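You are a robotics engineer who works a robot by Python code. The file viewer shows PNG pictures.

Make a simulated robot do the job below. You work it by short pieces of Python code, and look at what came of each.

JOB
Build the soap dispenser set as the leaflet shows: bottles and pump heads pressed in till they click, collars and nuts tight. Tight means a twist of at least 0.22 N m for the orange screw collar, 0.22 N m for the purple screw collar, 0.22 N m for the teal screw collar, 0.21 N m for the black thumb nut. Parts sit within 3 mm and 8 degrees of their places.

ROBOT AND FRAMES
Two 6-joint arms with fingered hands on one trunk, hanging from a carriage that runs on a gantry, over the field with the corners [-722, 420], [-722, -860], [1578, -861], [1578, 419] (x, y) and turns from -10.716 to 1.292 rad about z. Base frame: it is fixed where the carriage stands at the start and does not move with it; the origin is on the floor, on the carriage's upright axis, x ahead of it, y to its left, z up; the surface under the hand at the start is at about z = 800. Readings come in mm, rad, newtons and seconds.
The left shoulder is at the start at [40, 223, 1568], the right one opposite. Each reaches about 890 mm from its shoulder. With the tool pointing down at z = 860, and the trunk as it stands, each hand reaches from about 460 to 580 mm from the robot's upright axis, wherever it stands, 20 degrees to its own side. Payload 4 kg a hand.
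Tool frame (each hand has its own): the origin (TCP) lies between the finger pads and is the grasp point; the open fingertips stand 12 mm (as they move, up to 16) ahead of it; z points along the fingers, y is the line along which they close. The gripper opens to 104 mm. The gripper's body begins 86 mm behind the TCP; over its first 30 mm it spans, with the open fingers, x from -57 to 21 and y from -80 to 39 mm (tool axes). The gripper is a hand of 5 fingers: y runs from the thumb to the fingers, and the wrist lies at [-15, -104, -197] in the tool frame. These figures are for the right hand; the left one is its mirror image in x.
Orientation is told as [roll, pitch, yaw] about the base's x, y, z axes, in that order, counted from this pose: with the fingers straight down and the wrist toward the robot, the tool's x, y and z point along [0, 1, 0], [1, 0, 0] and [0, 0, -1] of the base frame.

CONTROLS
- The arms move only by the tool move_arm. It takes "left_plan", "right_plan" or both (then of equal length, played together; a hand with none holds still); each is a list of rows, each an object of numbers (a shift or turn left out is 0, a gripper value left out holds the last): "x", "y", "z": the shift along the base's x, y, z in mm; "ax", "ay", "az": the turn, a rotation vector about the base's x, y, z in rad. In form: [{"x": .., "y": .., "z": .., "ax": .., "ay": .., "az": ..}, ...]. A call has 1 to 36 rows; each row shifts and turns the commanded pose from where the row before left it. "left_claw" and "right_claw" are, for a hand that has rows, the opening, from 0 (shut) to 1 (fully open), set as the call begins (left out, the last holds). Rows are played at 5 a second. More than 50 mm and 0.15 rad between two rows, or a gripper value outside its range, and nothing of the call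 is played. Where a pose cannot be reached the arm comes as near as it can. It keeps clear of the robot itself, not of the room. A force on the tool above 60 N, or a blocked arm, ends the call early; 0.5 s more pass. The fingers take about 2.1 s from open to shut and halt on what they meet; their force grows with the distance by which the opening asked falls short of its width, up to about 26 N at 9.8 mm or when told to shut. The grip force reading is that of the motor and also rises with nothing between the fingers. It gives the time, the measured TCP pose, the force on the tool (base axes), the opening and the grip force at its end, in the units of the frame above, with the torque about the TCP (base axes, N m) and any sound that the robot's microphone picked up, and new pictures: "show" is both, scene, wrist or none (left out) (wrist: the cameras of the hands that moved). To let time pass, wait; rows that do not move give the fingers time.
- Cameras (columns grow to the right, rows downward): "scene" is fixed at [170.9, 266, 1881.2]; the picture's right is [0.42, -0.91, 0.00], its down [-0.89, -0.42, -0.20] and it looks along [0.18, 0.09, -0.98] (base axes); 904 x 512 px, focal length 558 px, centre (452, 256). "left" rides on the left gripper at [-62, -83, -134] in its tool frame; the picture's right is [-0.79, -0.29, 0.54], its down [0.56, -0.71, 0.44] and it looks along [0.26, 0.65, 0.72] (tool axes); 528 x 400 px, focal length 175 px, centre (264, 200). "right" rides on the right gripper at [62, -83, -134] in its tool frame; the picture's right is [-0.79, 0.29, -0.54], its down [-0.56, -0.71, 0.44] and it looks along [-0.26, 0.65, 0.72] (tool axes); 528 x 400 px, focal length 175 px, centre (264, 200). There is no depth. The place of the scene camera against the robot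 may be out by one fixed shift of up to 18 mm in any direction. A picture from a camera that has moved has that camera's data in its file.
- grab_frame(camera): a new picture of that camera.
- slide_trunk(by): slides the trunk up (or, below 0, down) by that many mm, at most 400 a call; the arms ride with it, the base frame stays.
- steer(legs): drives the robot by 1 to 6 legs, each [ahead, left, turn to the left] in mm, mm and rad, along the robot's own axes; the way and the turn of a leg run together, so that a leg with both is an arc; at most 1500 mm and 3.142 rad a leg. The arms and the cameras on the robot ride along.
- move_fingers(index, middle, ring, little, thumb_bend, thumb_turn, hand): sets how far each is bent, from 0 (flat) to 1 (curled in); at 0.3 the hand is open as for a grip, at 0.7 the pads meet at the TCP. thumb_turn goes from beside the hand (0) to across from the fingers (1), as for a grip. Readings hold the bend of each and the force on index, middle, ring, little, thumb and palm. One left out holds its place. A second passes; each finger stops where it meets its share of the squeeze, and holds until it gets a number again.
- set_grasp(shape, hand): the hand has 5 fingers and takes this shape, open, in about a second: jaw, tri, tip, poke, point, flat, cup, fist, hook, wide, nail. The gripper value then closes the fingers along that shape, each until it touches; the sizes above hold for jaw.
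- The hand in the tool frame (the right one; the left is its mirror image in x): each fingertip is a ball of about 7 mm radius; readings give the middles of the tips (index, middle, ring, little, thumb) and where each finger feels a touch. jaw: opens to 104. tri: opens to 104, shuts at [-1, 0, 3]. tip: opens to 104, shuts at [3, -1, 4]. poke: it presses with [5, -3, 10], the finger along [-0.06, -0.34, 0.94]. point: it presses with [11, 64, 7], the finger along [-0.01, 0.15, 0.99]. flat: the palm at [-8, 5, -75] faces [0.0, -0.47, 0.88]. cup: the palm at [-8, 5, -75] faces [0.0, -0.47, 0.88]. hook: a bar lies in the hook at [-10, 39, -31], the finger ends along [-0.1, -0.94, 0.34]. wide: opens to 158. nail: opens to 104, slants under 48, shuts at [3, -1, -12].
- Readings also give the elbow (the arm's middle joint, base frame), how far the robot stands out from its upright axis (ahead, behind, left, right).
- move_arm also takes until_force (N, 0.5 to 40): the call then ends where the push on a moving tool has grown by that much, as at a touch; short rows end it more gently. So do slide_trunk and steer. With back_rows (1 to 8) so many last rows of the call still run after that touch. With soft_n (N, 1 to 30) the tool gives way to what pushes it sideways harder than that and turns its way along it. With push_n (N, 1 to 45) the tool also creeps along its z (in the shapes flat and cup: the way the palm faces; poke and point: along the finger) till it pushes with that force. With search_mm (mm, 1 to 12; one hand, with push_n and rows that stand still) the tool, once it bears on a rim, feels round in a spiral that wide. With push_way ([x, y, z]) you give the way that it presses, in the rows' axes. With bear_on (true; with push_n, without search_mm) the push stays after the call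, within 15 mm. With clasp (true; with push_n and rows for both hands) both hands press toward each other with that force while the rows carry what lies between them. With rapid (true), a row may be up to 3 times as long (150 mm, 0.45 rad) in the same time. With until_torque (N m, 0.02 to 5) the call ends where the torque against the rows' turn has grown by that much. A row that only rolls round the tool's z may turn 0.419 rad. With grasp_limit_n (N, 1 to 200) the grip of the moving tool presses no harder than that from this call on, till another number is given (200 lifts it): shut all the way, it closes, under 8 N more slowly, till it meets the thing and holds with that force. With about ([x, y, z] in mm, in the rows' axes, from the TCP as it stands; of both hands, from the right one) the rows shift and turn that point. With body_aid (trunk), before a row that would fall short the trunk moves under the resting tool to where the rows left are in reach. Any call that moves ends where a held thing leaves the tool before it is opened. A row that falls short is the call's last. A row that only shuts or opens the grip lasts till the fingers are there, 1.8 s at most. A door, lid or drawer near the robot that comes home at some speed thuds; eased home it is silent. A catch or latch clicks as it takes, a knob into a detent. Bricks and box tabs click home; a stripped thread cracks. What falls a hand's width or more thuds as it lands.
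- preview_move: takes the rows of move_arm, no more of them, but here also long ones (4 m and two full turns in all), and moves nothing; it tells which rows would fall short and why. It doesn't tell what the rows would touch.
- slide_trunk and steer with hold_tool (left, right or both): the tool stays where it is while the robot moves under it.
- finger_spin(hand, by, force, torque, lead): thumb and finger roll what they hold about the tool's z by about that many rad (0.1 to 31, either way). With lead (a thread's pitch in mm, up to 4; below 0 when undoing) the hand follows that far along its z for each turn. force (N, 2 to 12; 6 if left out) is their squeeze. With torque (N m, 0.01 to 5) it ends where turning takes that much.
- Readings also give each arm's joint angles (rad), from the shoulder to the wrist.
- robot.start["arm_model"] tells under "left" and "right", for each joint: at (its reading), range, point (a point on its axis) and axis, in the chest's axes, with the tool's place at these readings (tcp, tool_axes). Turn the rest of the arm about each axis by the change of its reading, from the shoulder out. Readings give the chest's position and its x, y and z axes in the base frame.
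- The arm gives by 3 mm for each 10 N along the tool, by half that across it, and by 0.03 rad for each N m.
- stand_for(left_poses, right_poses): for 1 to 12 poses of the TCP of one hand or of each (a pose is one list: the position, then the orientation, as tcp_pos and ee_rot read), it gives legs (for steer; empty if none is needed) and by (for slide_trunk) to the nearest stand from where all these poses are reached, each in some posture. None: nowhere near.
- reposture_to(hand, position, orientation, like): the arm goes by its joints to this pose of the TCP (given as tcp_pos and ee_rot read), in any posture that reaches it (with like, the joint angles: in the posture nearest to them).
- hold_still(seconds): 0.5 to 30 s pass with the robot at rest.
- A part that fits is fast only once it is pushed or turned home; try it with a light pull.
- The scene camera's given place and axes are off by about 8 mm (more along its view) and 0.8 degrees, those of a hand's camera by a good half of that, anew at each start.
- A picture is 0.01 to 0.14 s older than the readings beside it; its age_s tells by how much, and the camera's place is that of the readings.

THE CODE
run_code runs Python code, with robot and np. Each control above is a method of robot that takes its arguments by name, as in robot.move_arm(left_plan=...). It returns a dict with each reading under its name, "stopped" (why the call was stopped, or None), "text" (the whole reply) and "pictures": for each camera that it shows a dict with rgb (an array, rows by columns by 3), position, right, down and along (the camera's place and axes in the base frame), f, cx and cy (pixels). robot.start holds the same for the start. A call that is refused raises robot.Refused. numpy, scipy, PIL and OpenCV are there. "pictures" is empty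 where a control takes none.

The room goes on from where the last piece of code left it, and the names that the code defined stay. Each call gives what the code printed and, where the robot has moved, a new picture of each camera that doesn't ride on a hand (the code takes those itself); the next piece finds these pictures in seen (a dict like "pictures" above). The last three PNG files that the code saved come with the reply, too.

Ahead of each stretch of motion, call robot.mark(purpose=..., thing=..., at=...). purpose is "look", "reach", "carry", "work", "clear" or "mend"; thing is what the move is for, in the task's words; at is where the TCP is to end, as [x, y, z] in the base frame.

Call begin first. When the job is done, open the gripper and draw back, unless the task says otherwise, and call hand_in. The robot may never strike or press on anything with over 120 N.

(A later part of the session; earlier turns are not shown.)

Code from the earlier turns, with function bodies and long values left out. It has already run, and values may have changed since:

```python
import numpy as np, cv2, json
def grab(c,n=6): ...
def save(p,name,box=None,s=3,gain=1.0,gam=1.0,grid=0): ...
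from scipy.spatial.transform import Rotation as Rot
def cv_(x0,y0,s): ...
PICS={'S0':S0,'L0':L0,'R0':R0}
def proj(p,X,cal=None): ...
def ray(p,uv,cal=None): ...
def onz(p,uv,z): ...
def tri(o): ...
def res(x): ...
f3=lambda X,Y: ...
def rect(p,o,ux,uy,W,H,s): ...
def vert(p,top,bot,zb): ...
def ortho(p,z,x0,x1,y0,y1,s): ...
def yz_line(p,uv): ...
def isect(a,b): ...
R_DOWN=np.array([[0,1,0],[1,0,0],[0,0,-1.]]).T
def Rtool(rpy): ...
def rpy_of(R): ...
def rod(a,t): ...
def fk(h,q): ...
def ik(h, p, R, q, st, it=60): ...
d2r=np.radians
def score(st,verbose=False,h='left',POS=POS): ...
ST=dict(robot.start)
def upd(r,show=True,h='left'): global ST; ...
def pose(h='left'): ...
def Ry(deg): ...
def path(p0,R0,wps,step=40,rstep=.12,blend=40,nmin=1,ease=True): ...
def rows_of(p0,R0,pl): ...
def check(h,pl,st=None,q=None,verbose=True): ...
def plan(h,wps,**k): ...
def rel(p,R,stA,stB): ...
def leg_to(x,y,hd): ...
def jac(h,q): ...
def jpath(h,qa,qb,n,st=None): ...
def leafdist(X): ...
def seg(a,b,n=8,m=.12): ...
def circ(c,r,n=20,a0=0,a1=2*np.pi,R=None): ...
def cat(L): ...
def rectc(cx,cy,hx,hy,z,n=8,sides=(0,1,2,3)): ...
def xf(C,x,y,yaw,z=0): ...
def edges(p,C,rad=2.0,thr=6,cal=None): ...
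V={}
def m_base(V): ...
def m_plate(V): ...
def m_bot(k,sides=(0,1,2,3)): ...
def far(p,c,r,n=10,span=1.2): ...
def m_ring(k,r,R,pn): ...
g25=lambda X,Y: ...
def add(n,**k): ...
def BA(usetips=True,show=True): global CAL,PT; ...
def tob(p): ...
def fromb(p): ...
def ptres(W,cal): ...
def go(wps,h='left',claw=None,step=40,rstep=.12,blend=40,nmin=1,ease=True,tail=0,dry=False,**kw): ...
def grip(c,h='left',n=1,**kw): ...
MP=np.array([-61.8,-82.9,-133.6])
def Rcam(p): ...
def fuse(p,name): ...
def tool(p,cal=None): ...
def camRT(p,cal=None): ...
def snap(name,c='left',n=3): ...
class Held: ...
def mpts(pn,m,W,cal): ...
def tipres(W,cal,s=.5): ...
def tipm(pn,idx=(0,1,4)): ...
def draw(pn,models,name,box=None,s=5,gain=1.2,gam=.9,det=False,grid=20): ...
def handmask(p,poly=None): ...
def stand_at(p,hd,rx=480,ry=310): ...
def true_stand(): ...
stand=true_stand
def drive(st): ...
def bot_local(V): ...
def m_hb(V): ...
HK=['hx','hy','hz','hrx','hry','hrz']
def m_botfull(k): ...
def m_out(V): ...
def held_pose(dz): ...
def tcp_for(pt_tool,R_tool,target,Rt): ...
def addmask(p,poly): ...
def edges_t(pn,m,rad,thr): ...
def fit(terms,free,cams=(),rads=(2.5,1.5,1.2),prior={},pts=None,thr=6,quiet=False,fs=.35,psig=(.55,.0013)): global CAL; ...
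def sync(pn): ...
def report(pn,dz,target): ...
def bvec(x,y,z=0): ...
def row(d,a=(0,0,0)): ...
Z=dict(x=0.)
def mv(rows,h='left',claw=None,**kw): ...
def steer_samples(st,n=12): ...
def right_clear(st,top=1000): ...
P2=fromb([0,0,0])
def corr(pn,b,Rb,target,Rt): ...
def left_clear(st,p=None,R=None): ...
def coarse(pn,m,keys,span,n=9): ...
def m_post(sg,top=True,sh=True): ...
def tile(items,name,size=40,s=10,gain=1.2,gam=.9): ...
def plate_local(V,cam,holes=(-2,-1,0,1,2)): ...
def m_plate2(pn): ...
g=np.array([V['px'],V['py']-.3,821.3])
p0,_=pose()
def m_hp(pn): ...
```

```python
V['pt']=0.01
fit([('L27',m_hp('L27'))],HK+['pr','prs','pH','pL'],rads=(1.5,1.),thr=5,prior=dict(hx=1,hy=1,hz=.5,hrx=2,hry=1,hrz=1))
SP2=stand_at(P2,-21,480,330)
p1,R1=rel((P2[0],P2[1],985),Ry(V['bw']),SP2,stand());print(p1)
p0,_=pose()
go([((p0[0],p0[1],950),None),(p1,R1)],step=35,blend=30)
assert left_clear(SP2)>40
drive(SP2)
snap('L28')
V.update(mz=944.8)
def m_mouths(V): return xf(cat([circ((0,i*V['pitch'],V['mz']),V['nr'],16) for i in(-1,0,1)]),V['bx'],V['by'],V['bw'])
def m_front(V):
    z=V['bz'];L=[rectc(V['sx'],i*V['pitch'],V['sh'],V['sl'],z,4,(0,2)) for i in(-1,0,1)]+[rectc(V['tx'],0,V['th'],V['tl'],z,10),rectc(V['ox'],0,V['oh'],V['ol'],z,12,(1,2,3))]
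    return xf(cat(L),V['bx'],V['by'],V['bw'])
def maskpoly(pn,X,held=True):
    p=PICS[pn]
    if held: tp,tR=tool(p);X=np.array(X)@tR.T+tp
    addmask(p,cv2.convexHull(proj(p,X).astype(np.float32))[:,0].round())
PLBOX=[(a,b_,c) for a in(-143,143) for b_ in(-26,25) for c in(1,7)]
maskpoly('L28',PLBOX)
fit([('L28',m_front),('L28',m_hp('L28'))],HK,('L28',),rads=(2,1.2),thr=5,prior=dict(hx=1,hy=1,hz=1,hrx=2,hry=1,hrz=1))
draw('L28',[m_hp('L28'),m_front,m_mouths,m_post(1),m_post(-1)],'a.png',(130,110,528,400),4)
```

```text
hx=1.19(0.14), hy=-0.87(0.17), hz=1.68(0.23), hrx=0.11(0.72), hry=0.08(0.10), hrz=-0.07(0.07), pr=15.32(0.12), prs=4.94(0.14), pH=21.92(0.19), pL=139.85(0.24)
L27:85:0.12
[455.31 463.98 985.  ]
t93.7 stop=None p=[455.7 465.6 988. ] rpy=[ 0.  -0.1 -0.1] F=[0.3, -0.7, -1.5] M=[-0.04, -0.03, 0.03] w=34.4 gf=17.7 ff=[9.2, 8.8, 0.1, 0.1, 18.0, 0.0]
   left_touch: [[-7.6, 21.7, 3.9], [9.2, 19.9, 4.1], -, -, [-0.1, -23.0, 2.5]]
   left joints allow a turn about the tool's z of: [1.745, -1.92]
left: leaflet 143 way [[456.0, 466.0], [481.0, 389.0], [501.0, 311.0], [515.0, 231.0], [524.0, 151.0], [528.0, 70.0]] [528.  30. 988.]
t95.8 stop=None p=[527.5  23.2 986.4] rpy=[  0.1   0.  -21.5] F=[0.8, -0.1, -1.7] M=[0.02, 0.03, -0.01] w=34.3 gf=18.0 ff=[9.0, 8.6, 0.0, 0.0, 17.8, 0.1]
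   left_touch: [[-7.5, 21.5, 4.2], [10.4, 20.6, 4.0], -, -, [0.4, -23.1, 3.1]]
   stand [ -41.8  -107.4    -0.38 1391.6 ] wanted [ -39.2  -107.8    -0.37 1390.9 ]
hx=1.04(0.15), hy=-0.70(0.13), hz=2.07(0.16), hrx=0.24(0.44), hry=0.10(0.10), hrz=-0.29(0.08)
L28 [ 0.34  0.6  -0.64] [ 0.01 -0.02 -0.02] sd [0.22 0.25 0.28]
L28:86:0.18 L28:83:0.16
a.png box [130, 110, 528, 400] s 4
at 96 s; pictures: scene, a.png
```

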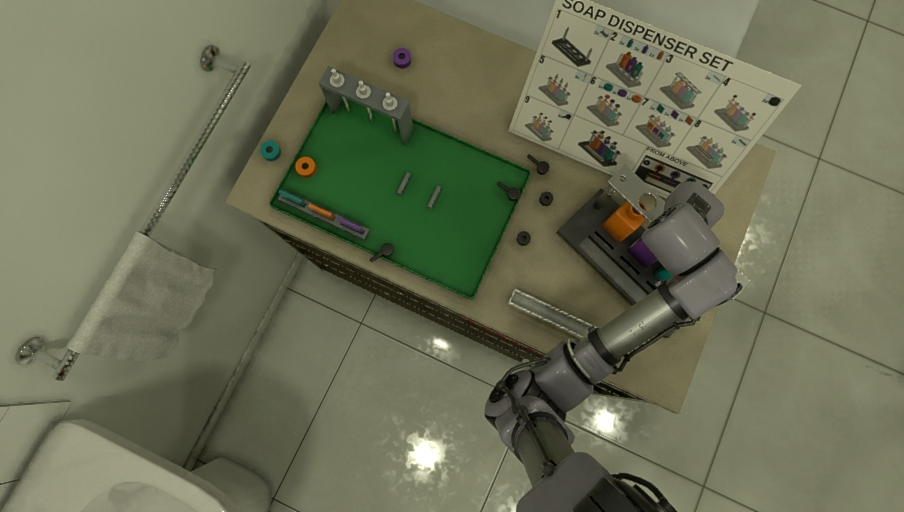

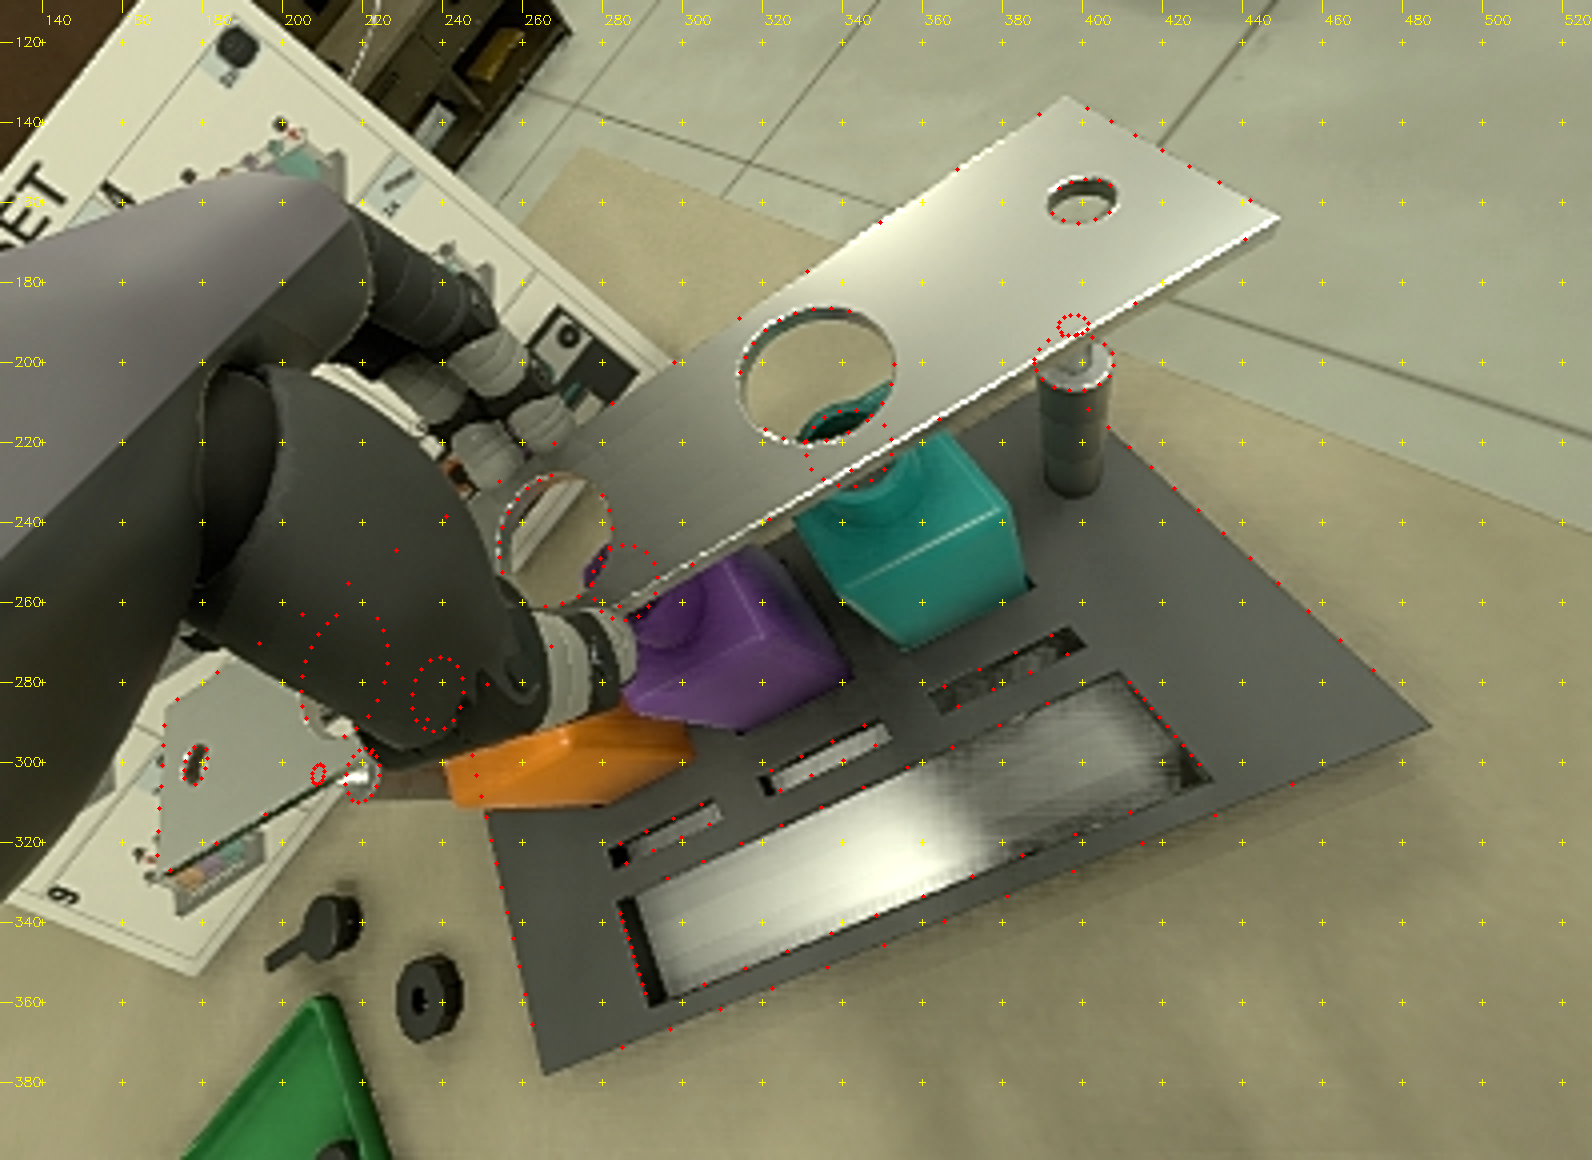

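```python
def hp():
    return np.array([V['hx'],V['hy'],V['hz']]),Rot.from_rotvec(d2r([V['hrx'],V['hry'],V['hrz']])).as_matrix()
def rep(pn,pts=((0,0,0),)):
    b,Rb=hp();tp,tR=tool(PICS[pn])
    print('held in base axes',[tob(tp+tR@(b+Rb@np.array(q_,float))) for q_ in pts],'rpy',np.degrees(rpy_of(rod([0,0,1],-d2r(V['bw']))@tR@Rb)))
PP=((125.1,0,0),(0,0,0),(-125.1,0,0))
rep('L28',PP);sync('L28')
b,Rb=hp();tg,Rg=tcp_for(b,Rb,fromb([0,0,951]),Ry(V['bw']))
go([(tg+[0,0,14],Rg),(tg,None)],step=10,blend=6,tail=1)
snap('L29');maskpoly('L29',PLBOX)
fit([('L29',m_front),('L29',m_hp('L29'))],HK,('L29',),rads=(2,1.2),thr=5,prior=dict(hx=1,hy=1,hz=1,hrx=2,hry=1,hrz=1))
rep('L29',PP)
ms=[m_hp('L29'),m_mouths,m_post(1,True,False),m_post(-1,True,False)]
tile([('L29',ms,fromb([0,y,945])) for y in(125,0,-68,-125)],'a.png',50,9)
```

```text
held in base axes [array([  1.05, 122.6 , 984.65]), array([  0.97,  -2.5 , 984.17]), array([   0.89, -127.6 ,  983.68])] rpy [ 0.22  0.27 -0.04]
t97.2 stop=None p=[525.5  25.3 953.3] rpy=[ -0.3  -0.4 -21.5] F=[1.0, -0.4, -1.6] M=[-0.02, 0.0, -0.03] w=34.3 gf=17.9 ff=[9.2, 8.3, 0.0, 0.0, 17.5, 0.1]
   left_touch: [[-8.3, 21.1, 4.7], [10.4, 18.8, 3.7], -, -, [-0.7, -23.6, 2.8]]
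   left joints allow a turn about the tool's z of: [1.745, -1.92]
hx=0.58(0.14), hy=-0.96(0.13), hz=2.05(0.16), hrx=0.42(0.44), hry=0.12(0.10), hrz=-1.74(0.08)
L29 [ 0.73  0.25 -0.53] [-0.01 -0.03 -0.01] sd [0.18 0.22 0.24]
L29:81:0.08 L29:87:0.15
held in base axes [array([ -4.37, 123.41, 950.49]), array([ -1.33,  -1.66, 950.83]), array([   1.71, -126.72,  951.17])] rpy [-0.16  0.09  1.39]
at 97 s; pictures: scene, t.png, a.png
```

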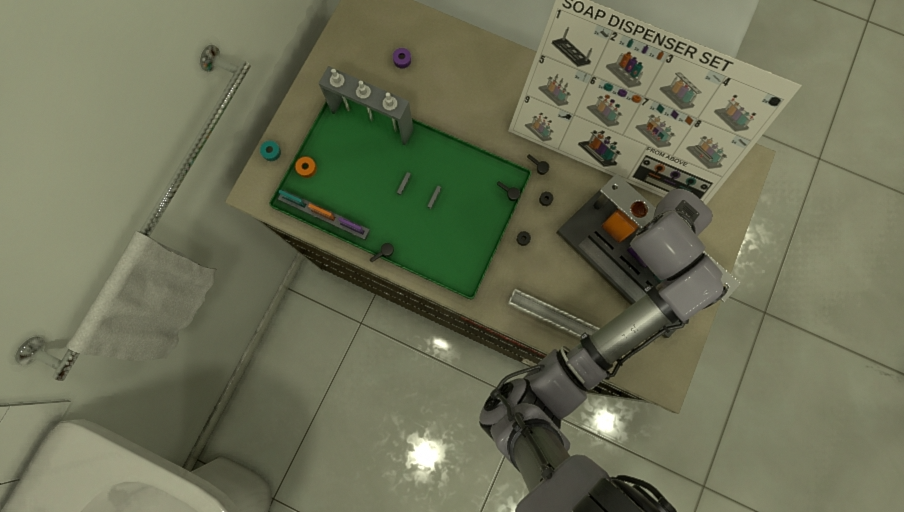

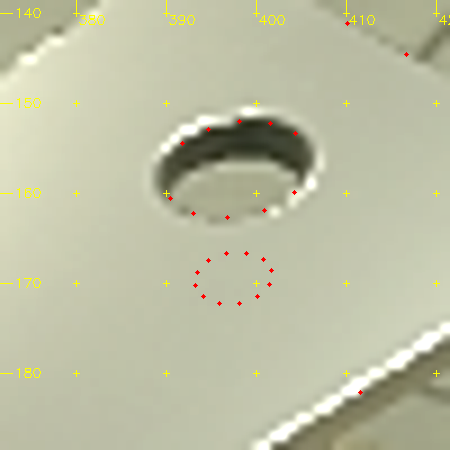

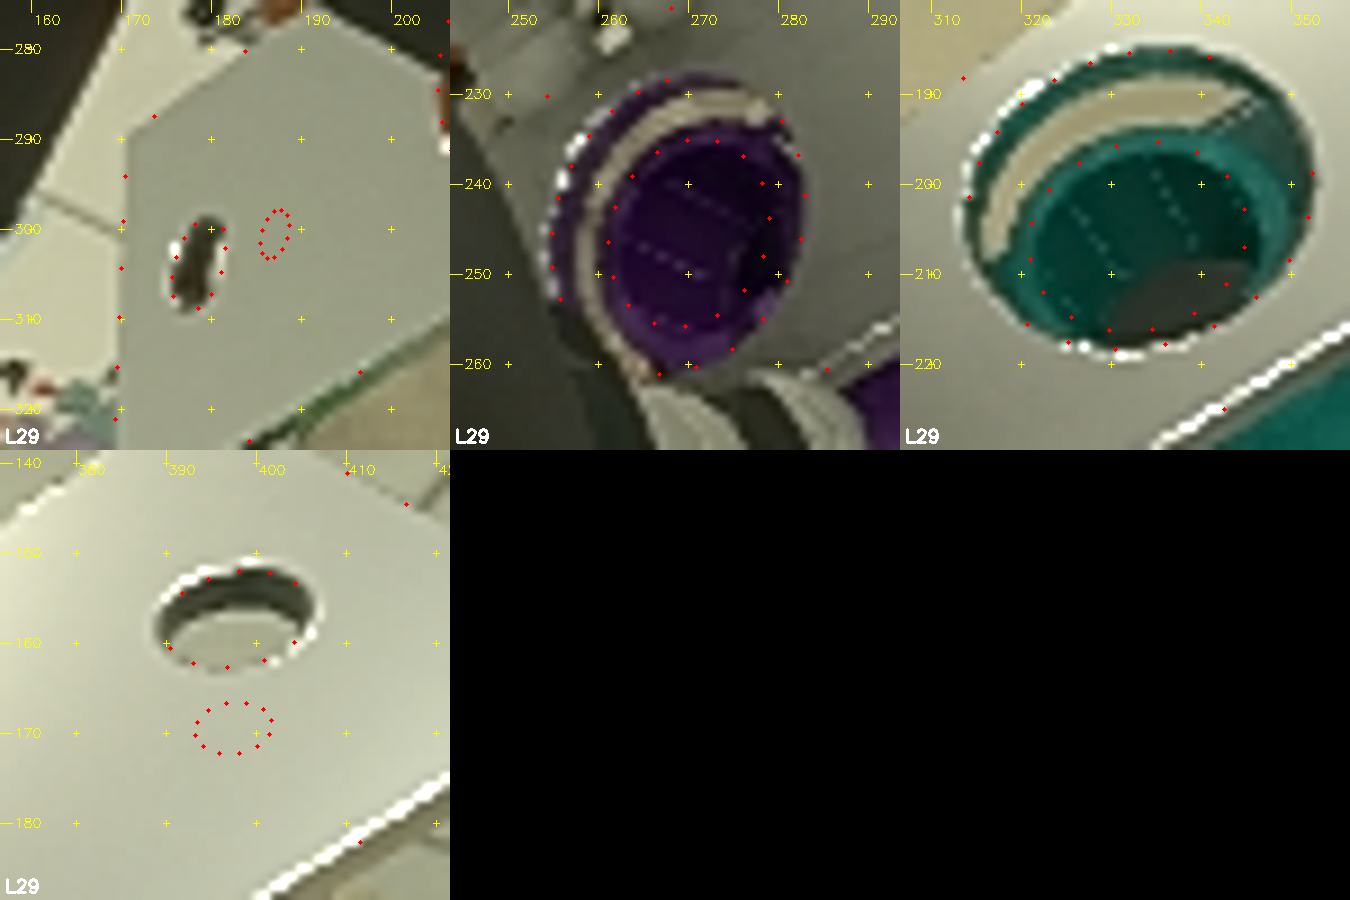

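```python
b,Rb=hp();d,a=corr('L29',b,Rb,fromb([0,0,0]),Ry(V['bw']));print(d,np.degrees(a))
mv([row(d,a),Z,row((0,0,-2)),row((0,0,-2.5)),Z],until_force=3)
snap('L30');maskpoly('L30',PLBOX)
fit([('L30',m_front),('L30',m_hp('L30'))],HK,('L30',),rads=(2,1.2),thr=5,prior=dict(hx=1,hy=1,hz=1,hrx=2,hry=1,hrz=1))
rep('L30',PP)
ms=[m_hp('L30'),m_mouths,m_post(1,True,False),m_post(-1,True,False)]
tile([('L30',ms,fromb([0,y,945])) for y in(125,-68,-125)],'a.png',50,9)
```

```text
[ 1.81  1.04 -0.  ] [ 0.12 -0.14 -1.39]
t98.3 stop=None p=[530.5  27.9 948.8] rpy=[  0.   -0.5 -22.7] F=[-0.4, -0.6, -1.6] M=[0.0, 0.0, 0.01] w=34.7 gf=18.6 ff=[9.1, 9.0, 0.0, 0.1, 18.4, 0.1]
   left_touch: [[-8.2, 21.0, 3.6], [9.3, 19.9, 3.9], -, -, [-0.3, -23.9, 2.8]]
   left joints allow a turn about the tool's z of: [1.745, -2.094]
hx=0.98(0.15), hy=-1.02(0.16), hz=1.90(0.17), hrx=0.58(0.46), hry=0.32(0.10), hrz=-0.87(0.11)
L30 [-0.19 -0.31 -0.96] [-0.05  0.   -0.01] sd [0.18 0.21 0.24]
L30:77:0.12 L30:84:0.18
held in base axes [array([  2.15, 126.13, 946.84]), array([  0.54,   1.04, 946.32]), array([  -1.07, -124.05,  945.8 ])] rpy [ 0.24  0.15 -0.74]
at 98 s; pictures: scene, t.png, a.png
```

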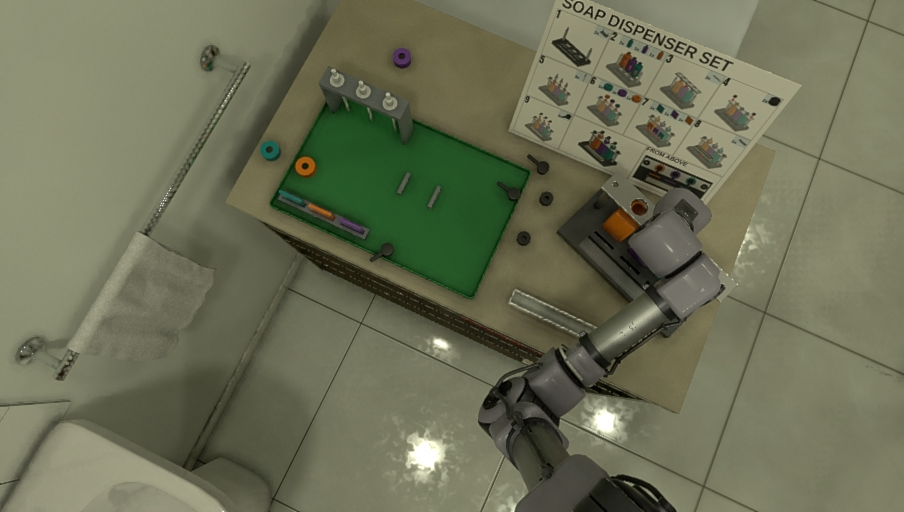

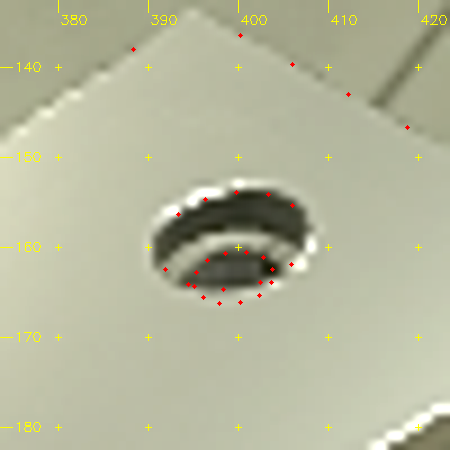

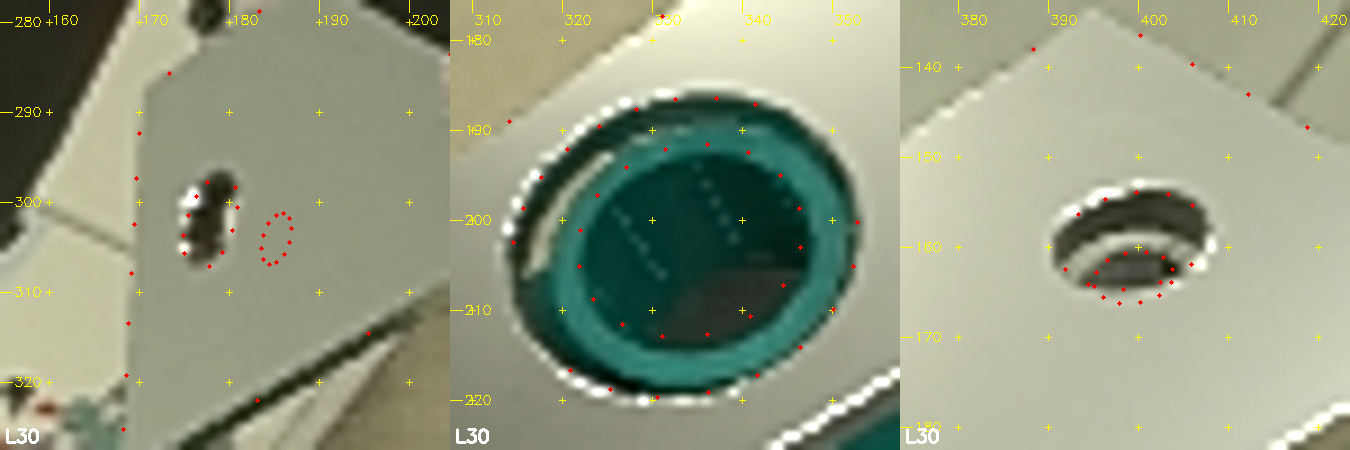

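```python
b,Rb=hp();d,a=corr('L30',b,Rb,fromb([0,0,0]),Ry(V['bw']));print(d,np.degrees(a))
mv([row(d*.8,a*.9),Z]+[row((0,0,-2))]*3+[row((0,0,-3))]*7,until_force=4)
snap('L31');maskpoly('L31',PLBOX)
fit([('L31',m_front),('L31',m_hp('L31'))],HK,('L31',),rads=(3,2,1.2),thr=5,prior=dict(hx=1,hy=1,hz=2,hrx=2,hry=3,hrz=2))
rep('L31',PP)
draw('L31',[m_hp('L31')],'a.png',(130,110,528,400),4)
```

```text
[-0.87 -0.76  0.01] [-0.28 -0.05  0.74]
t100.6 stop=stopped in row 9 (left hand): the force on the tool changed by as much as was asked; the commanded pose now lies on the row's line, as far along as the tool got p=[529.1  26.7 937.1] rpy=[  0.1  -0.4 -22.3] F=[-0.2, -1.2, -1.1] M=[0.06, -0.05, -0.01] w=34.6 gf=17.3 ff=[9.1, 9.6, 0.0, 0.1, 18.4, 0.0]
   left_touch: [[-7.9, 20.6, 3.3], [10.3, 20.3, 4.8], -, -, [0.3, -23.9, 3.1]]
   left joints allow a turn about the tool's z of: [1.745, -2.094]
   stopped in row 9 (left hand): the force on the tool changed by as much as was asked; the commanded pose now lies on the row's line, as far along as the tool got
hx=0.66(0.20), hy=-0.43(0.24), hz=2.33(0.34), hrx=-0.63(0.84), hry=0.55(0.20), hrz=-0.46(0.14)
L31 [-0.23  0.5  -0.89] [-0.01  0.    0.02] sd [0.17 0.2  0.22]
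L31:80:0.12 L31:35:0.21
held in base axes [array([  2.65, 124.97, 935.37]), array([  1.21,  -0.12, 934.27]), array([  -0.23, -125.2 ,  933.18])] rpy [ 0.5  -0.99 -0.67]
a.png box [130, 110, 528, 400] s 4
at 101 s; pictures: scene, a.png
```

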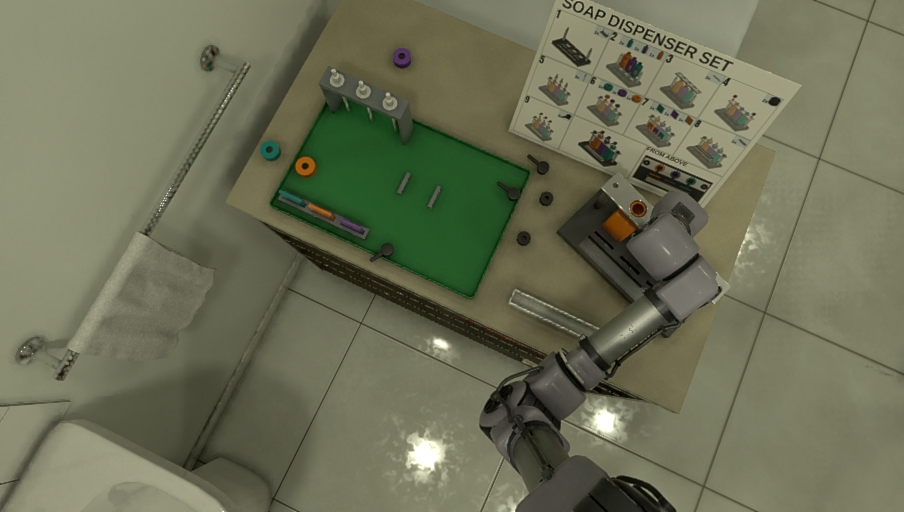

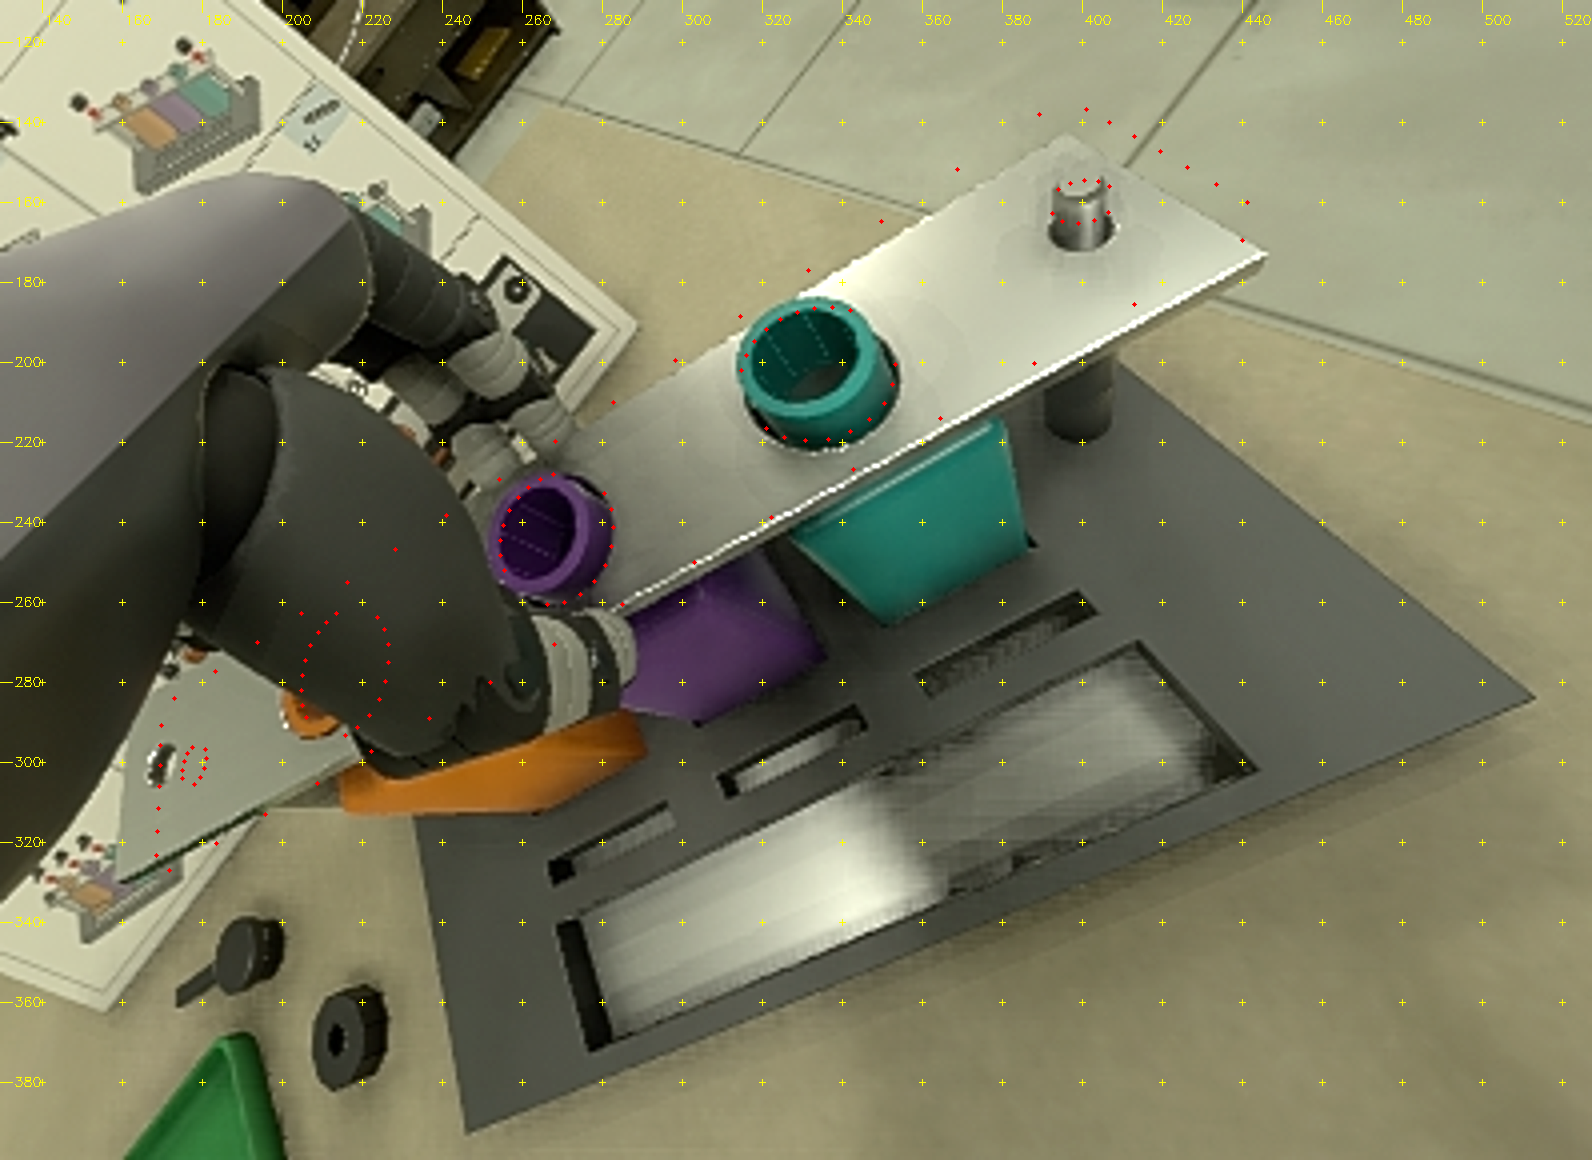

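```python
V.update(hry=4.5,hz=2,hrx=0,hrz=-.6,hx=1,hy=-1)
coarse('L31',m_hp('L31'),['hry','hrz','hx'],[2,1.5,2],9)
fit([('L31',m_hp('L31'))],HK,rads=(2,1.2),thr=5,prior=dict(hx=2,hy=1,hz=2,hrx=2,hry=3,hrz=2))
rep('L31',PP+((125.1,0,5),))
snap('S9','scene',8)
ms=[m_hp('L31'),m_post(1,True,False),m_post(-1,True,False)]
tile([('L31',ms,fromb([0,y,935])) for y in(125,-125)]+[('S9',[m_post(1,True,False)],fromb([0,125,938]))],'a.png',36,13)
```

```text
coarse {'hry': np.float64(4.5), 'hrz': np.float64(-0.2), 'hx': np.float64(1.0)}
hx=0.92(0.16), hy=-1.03(0.13), hz=1.73(0.17), hrx=0.97(0.50), hry=4.60(0.11), hrz=-0.41(0.08)
L31:71:0.12
held in base axes [array([  2.2 , 124.85, 944.82]), array([  0.61,   0.15, 934.86]), array([  -0.97, -124.54,  924.91]), array([  2.15, 125.24, 939.83])] rpy [ 4.56  0.59 -0.68]
at 101 s; pictures: t.png, a.png
```

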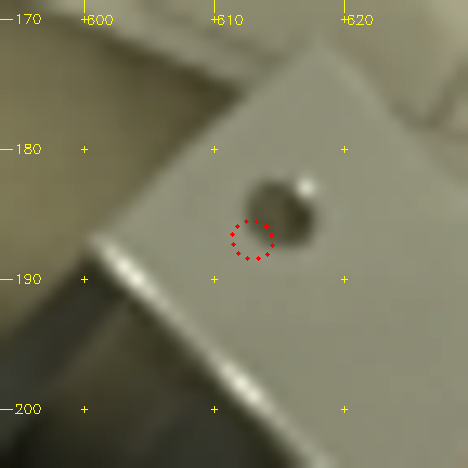

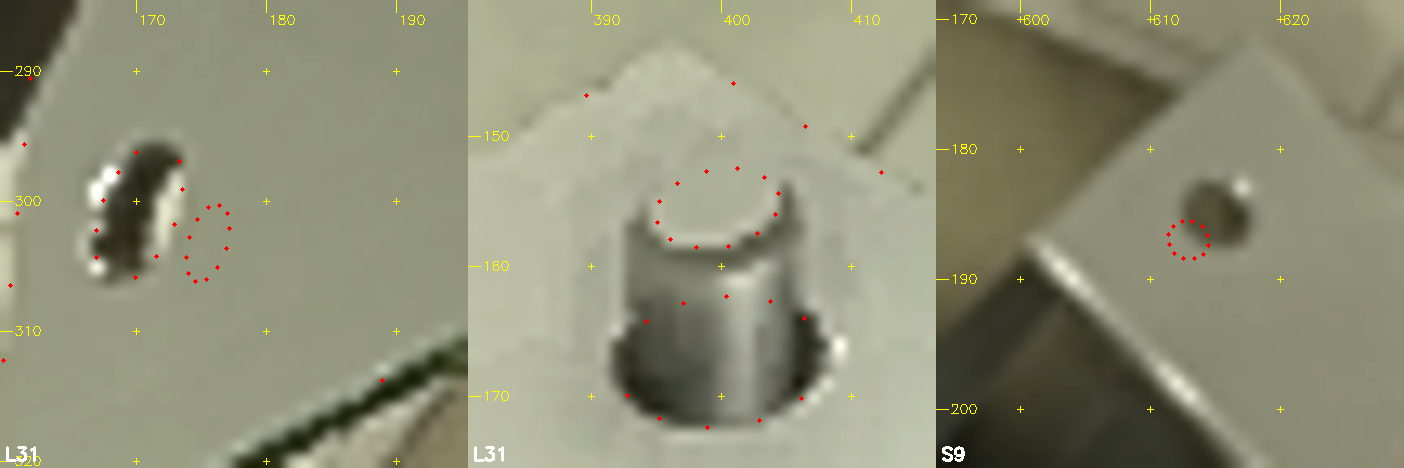

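```python
robot.mark(purpose='mend',thing='plate',at=[P2[0],P2[1],928])
sync('L31');p0,R0_=pose()
piv=fromb([-.5,-125,922])-p0
mv([row((0,0,0),(0,0,d2r(.55)))]*2+[Z]+[row((0,0,0),bvec(d2r(-.6),0))]*3+[Z],about=piv.tolist(),until_force=4)
snap('L32');maskpoly('L32',PLBOX)
coarse('L32',m_hp('L32'),['hry','hrz'],[2.5,1.5],11)
fit([('L32',m_front),('L32',m_hp('L32'))],HK,('L32',),rads=(2,1.2),thr=5,prior=dict(hx=2,hy=1,hz=2,hrx=2,hry=3,hrz=2))
rep('L32',PP)
snap('S10','scene',8)
ms=[m_hp('L32'),m_post(1,True,False),m_post(-1,True,False)]
tile([('L32',ms,fromb([0,y,935])) for y in(125,-125)]+[('S10',[m_post(1,True,False)],fromb([0,125,938]))],'a.png',36,13)
```

```text
t102.2 stop=None p=[527.1  27.4 934.6] rpy=[ -1.7  -0.5 -21.1] F=[1.3, -0.4, -0.8] M=[0.04, 0.0, -0.04] w=34.5 gf=18.1 ff=[9.1, 9.3, 0.0, 0.1, 17.5, 0.0]
   left_touch: [[-8.2, 20.2, 3.8], [10.5, 19.9, 4.2], -, -, [0.1, -23.3, 3.3]]
   left joints allow a turn about the tool's z of: [1.92, -2.094]
coarse {'hry': np.float64(2.6), 'hrz': np.float64(0.2)}
hx=0.99(0.16), hy=-1.00(0.13), hz=1.77(0.16), hrx=0.33(0.52), hry=2.73(0.10), hrz=-0.05(0.08)
L32 [ 0.2   0.48 -0.05] [ 0.   -0.01 -0.01] sd [0.16 0.2  0.21]
L32:81:0.13 L32:69:0.16
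held in base axes [array([ -1.43, 126.09, 934.33]), array([ -1.3,   1. , 932.2]), array([  -1.17, -124.08,  930.06])] rpy [ 0.98 -0.19  0.06]
at 102 s; pictures: scene, t.png, a.png
```

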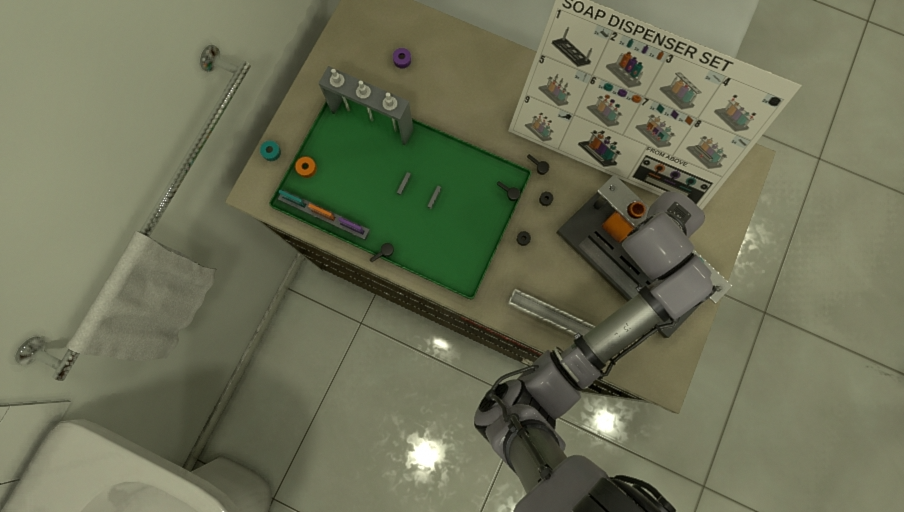

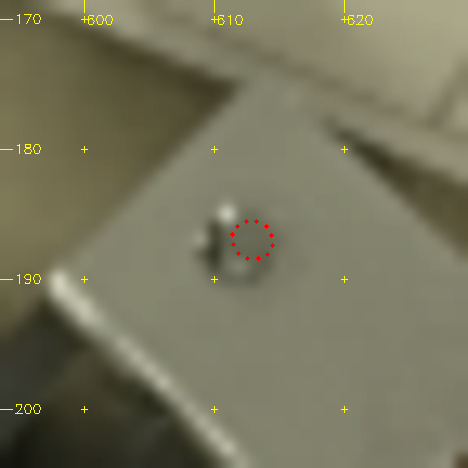

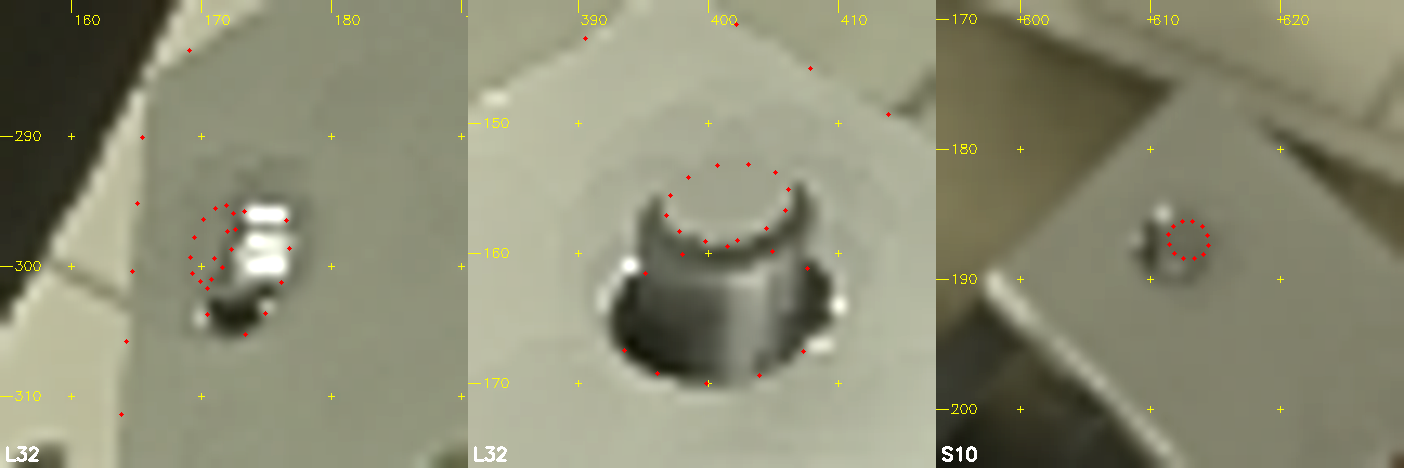

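```python
robot.mark(purpose='carry',thing='plate',at=[P2[0],P2[1],927])
mv([row(bvec(.5,-.35,-1.5),bvec(d2r(-.45),0))]*2+[row((0,0,-1.5))]*4,until_force=4)
p0,_=pose();print(tob(p0))
robot.mark(purpose='clear',thing='plate',at=(p0+[0,0,60]).tolist())
mv([Z]*3,claw=0.55,grasp_limit_n=200)
go([(p0+[0,0,60],Ry(-21))],step=25)
snap('L33');snap('S11','scene',6)
V['px'],V['py'],_=fromb([0,0,0]);V['pw']=V['bw'];V['pz']=924.5
fit([('L33',m_front),('L33',m_plate2('L33')),('S11',m_plate2('S11'))],['px','py','pz','pw'],('L33',),rads=(2,1.2),thr=5)
print(tob([V['px'],V['py'],V['pz']]))
draw('L33',[m_plate2('L33')],'a.png',(150,130,500,400),4)
```

```text
t103.7 stop=stopped in row 5 (left hand): the force on the tool changed by as much as was asked; the commanded pose now lies on the row's line, as far along as the tool got p=[527.3  27.  929.6] rpy=[ -2.9  -0.6 -21.1] F=[-0.1, -1.1, 1.4] M=[-0.01, -0.04, -0.05] w=34.9 gf=18.6 ff=[8.9, 12.5, 0.0, 0.0, 19.0, 0.1]
   left_touch: [[-9.0, 19.5, 4.0], [10.8, 20.1, 4.5], -, -, [0.3, -24.6, 4.0]]
   left joints allow a turn about the tool's z of: [1.92, -2.094]
   stopped in row 5 (left hand): the force on the tool changed by as much as was asked; the commanded pose now lies on the row's line, as far along as the tool got
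[  0.56  -1.14 929.6 ]
t105.5 stop=None p=[528.5  27.9 928.8] rpy=[ -3.2  -0.6 -21.2] F=[0.0, -0.3, -0.1] M=[0.01, -0.02, -0.01] w=56.5 gf=0.0 ff=[0.0, 0.0, 0.0, 0.0, 0.0, 0.1]
   left_mean force: [0.14, -0.15, 0.03]
   right_mean force: [-0.03, -0.06, 0.0]
   left joints allow a turn about the tool's z of: [1.92, -2.094]
t106.7 stop=None p=[526.4  26.2 990.4] rpy=[  0.1   0.  -20.6] F=[-0.6, 0.8, 0.0] M=[0.0, 0.01, 0.03] w=56.5 gf=0.1 ff=[0.0, 0.1, 0.1, 0.0, 0.0, 0.1]
   left joints allow a turn about the tool's z of: [1.745, -1.745]
px=526.69(0.20), py=29.82(0.18), pz=925.04(0.43), pw=-21.14(0.09)
L33 [-0.44  0.32 -0.68] [-0.    0.02  0.  ] sd [0.21 0.22 0.28]
L33:83:0.19 L33:59:0.13 S11:44:0.26
[ -1.02   1.27 925.04]
a.png box [150, 130, 500, 400] s 4
at 107 s; pictures: scene, a.png
```

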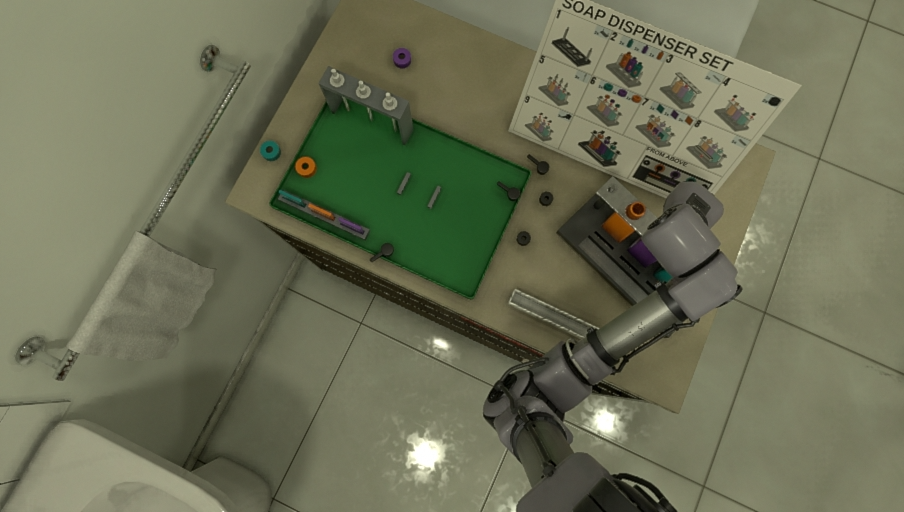

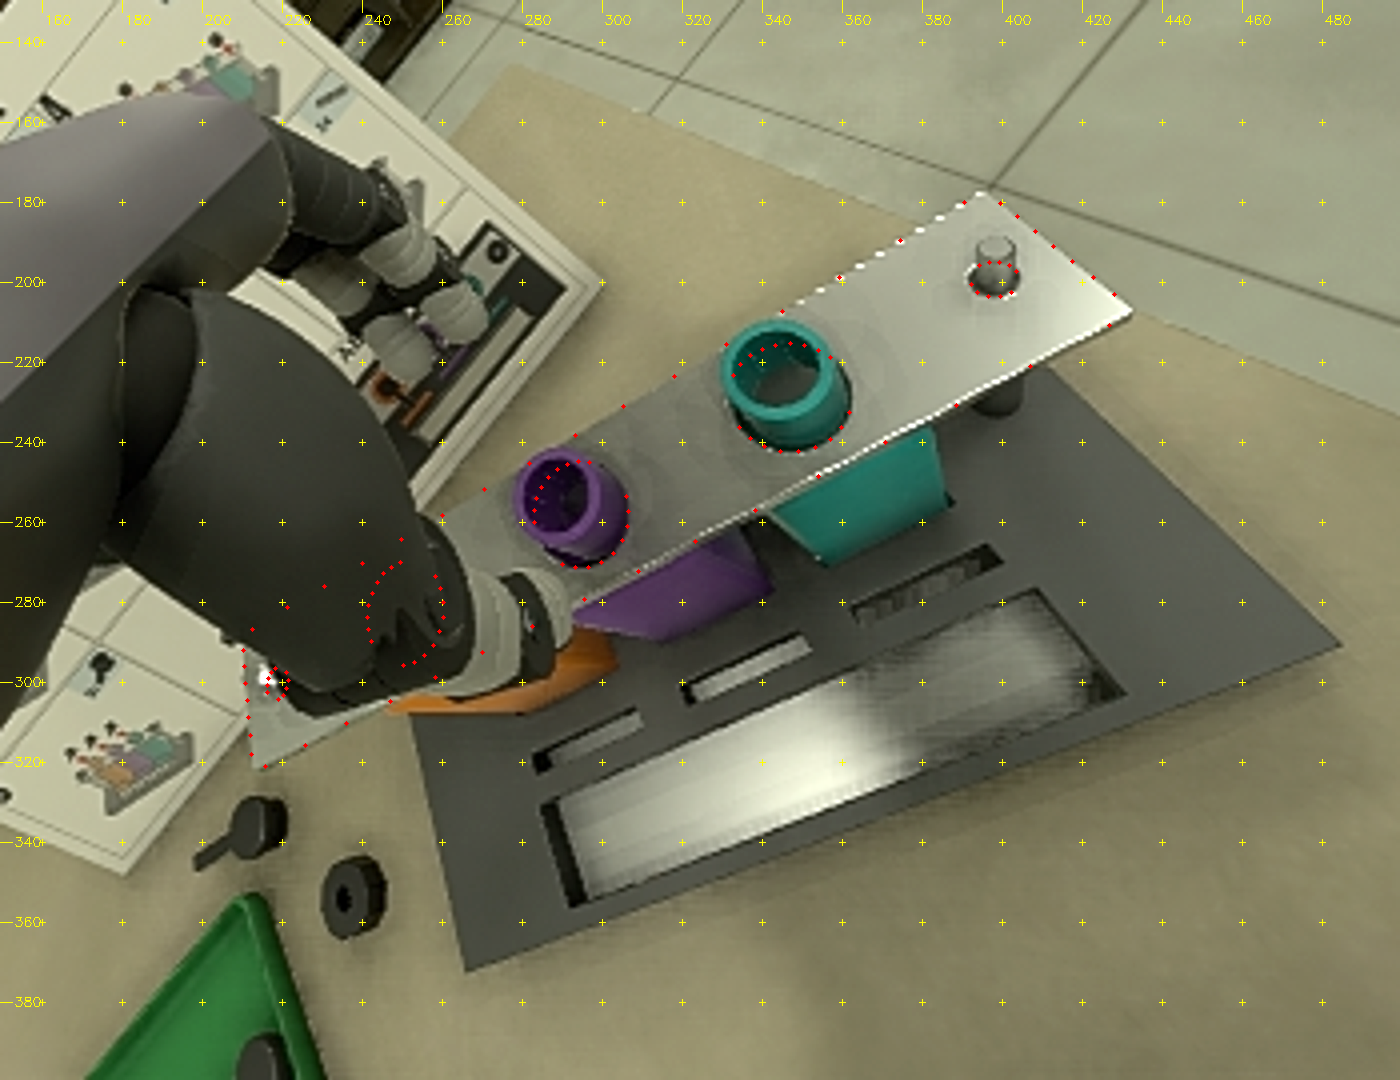

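```python
for p,yw in [((549,242,812),-21),((455,250,812),-21),((455,250,812),0),(fromb([0,125.2,935]),-21),(fromb([0,-125.2,935]),-21),(fromb([0,-125.2,935]),-45),(fromb([0,-125.2,935]),0)]:
    check('left',[(np.array(p,float),Ry(yw))],None,[0,.4,0,1.3,0,-.9,0])
V.update(uh=12.)
def ring_local(r,R,h,az,n=12,hole=True):
    L=[circ((0,0,0),R,n,az+np.pi-1.7,az+np.pi+1.9),circ((0,0,-h),R,n//2+2,az-1.1,az+1.3)]
    if hole: L.append(circ((0,0,0),r,n))
    return cat(L)
def m_nut(k,pn,r='ur',R='uR',h='uh'):
    t=camRT(PICS[pn])[1];az=np.arctan2(t[1]-V[k+'y'],t[0]-V[k+'x'])
    return lambda V: xf(ring_local(V[r],V[R],V[h],az),V[k+'x'],V[k+'y'],0,V[k+'z'])
fit([(k,m_nut('n1',k)) for k in('L33','L31','L28','L22','L21','L15','L7','S11')]+[(k,m_nut('n2',k)) for k in('L21','L0','S11')],['n1x','n1y','n1z','n2x','n2y','n2z','uh','uR','ur'],rads=(2,1.2),thr=4)
tile([(k,[m_nut('n1',k)],[V['n1x'],V['n1y'],810]) for k in('L31','L22','L21')],'a.png',40,11,1.6,.8)
```

```text
left n=1 err=0.0 margin=1.04 maxjump=0.82 q=[-0.11  0.67  1.37  0.82 -0.66 -0.19] elbow=[ 156.  285. 1121.] elbow max y=285 min z=1121
left n=1 err=0.0 margin=0.67 maxjump=0.66 q=[-0.49  0.76  1.63  0.66 -0.49  0.11] elbow=[  81.  338. 1156.] elbow max y=338 min z=1156
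left n=1 err=0.0 margin=0.68 maxjump=0.72 q=[-0.47  0.64  1.64  0.17 -0.6   0.72] elbow=[  62.  313. 1132.] elbow max y=313 min z=1132
left n=1 err=0.0 margin=0.74 maxjump=0.56 q=[-0.05  0.65  1.77  0.56 -1.04  0.15] elbow=[ 170.  273. 1117.] elbow max y=273 min z=1117
left n=1 err=0.0 margin=0.18 maxjump=0.63 q=[ 0.03 -0.23  1.9  -0.2  -1.27 -0.07] elbow=[  86.   -1. 1057.] elbow max y=-1 min z=1057
left n=1 err=0.0 margin=0.33 maxjump=0.63 q=[ 0.06 -0.07  1.93  0.19 -1.39 -0.4 ] elbow=[ 116.   45. 1051.] elbow max y=45 min z=1051
left n=1 err=0.0 margin=0.07 maxjump=0.74 q=[ 0.03 -0.34  1.82 -0.53 -1.22  0.3 ] elbow=[  73.  -35. 1068.] elbow max y=-35 min z=1068
n1x=549.45(0.14), n1y=241.60(0.23), n1z=814.38(0.34), n2x=454.97(0.23), n2y=249.84(0.19), n2z=813.94(0.52), uh=13.68(0.37), uR=13.26(0.10), ur=4.19(0.09)
L33:32:0.08 L31:32:0.08 L28:32:0.12 L22:32:0.08 L21:32:0.08 L15:32:0.08 L7:32:0.08 S11:29:0.07 L21:8:0.08 L0:32:0.07 S11:28:0.07
at 107 s; pictures: t.png, a.png
```

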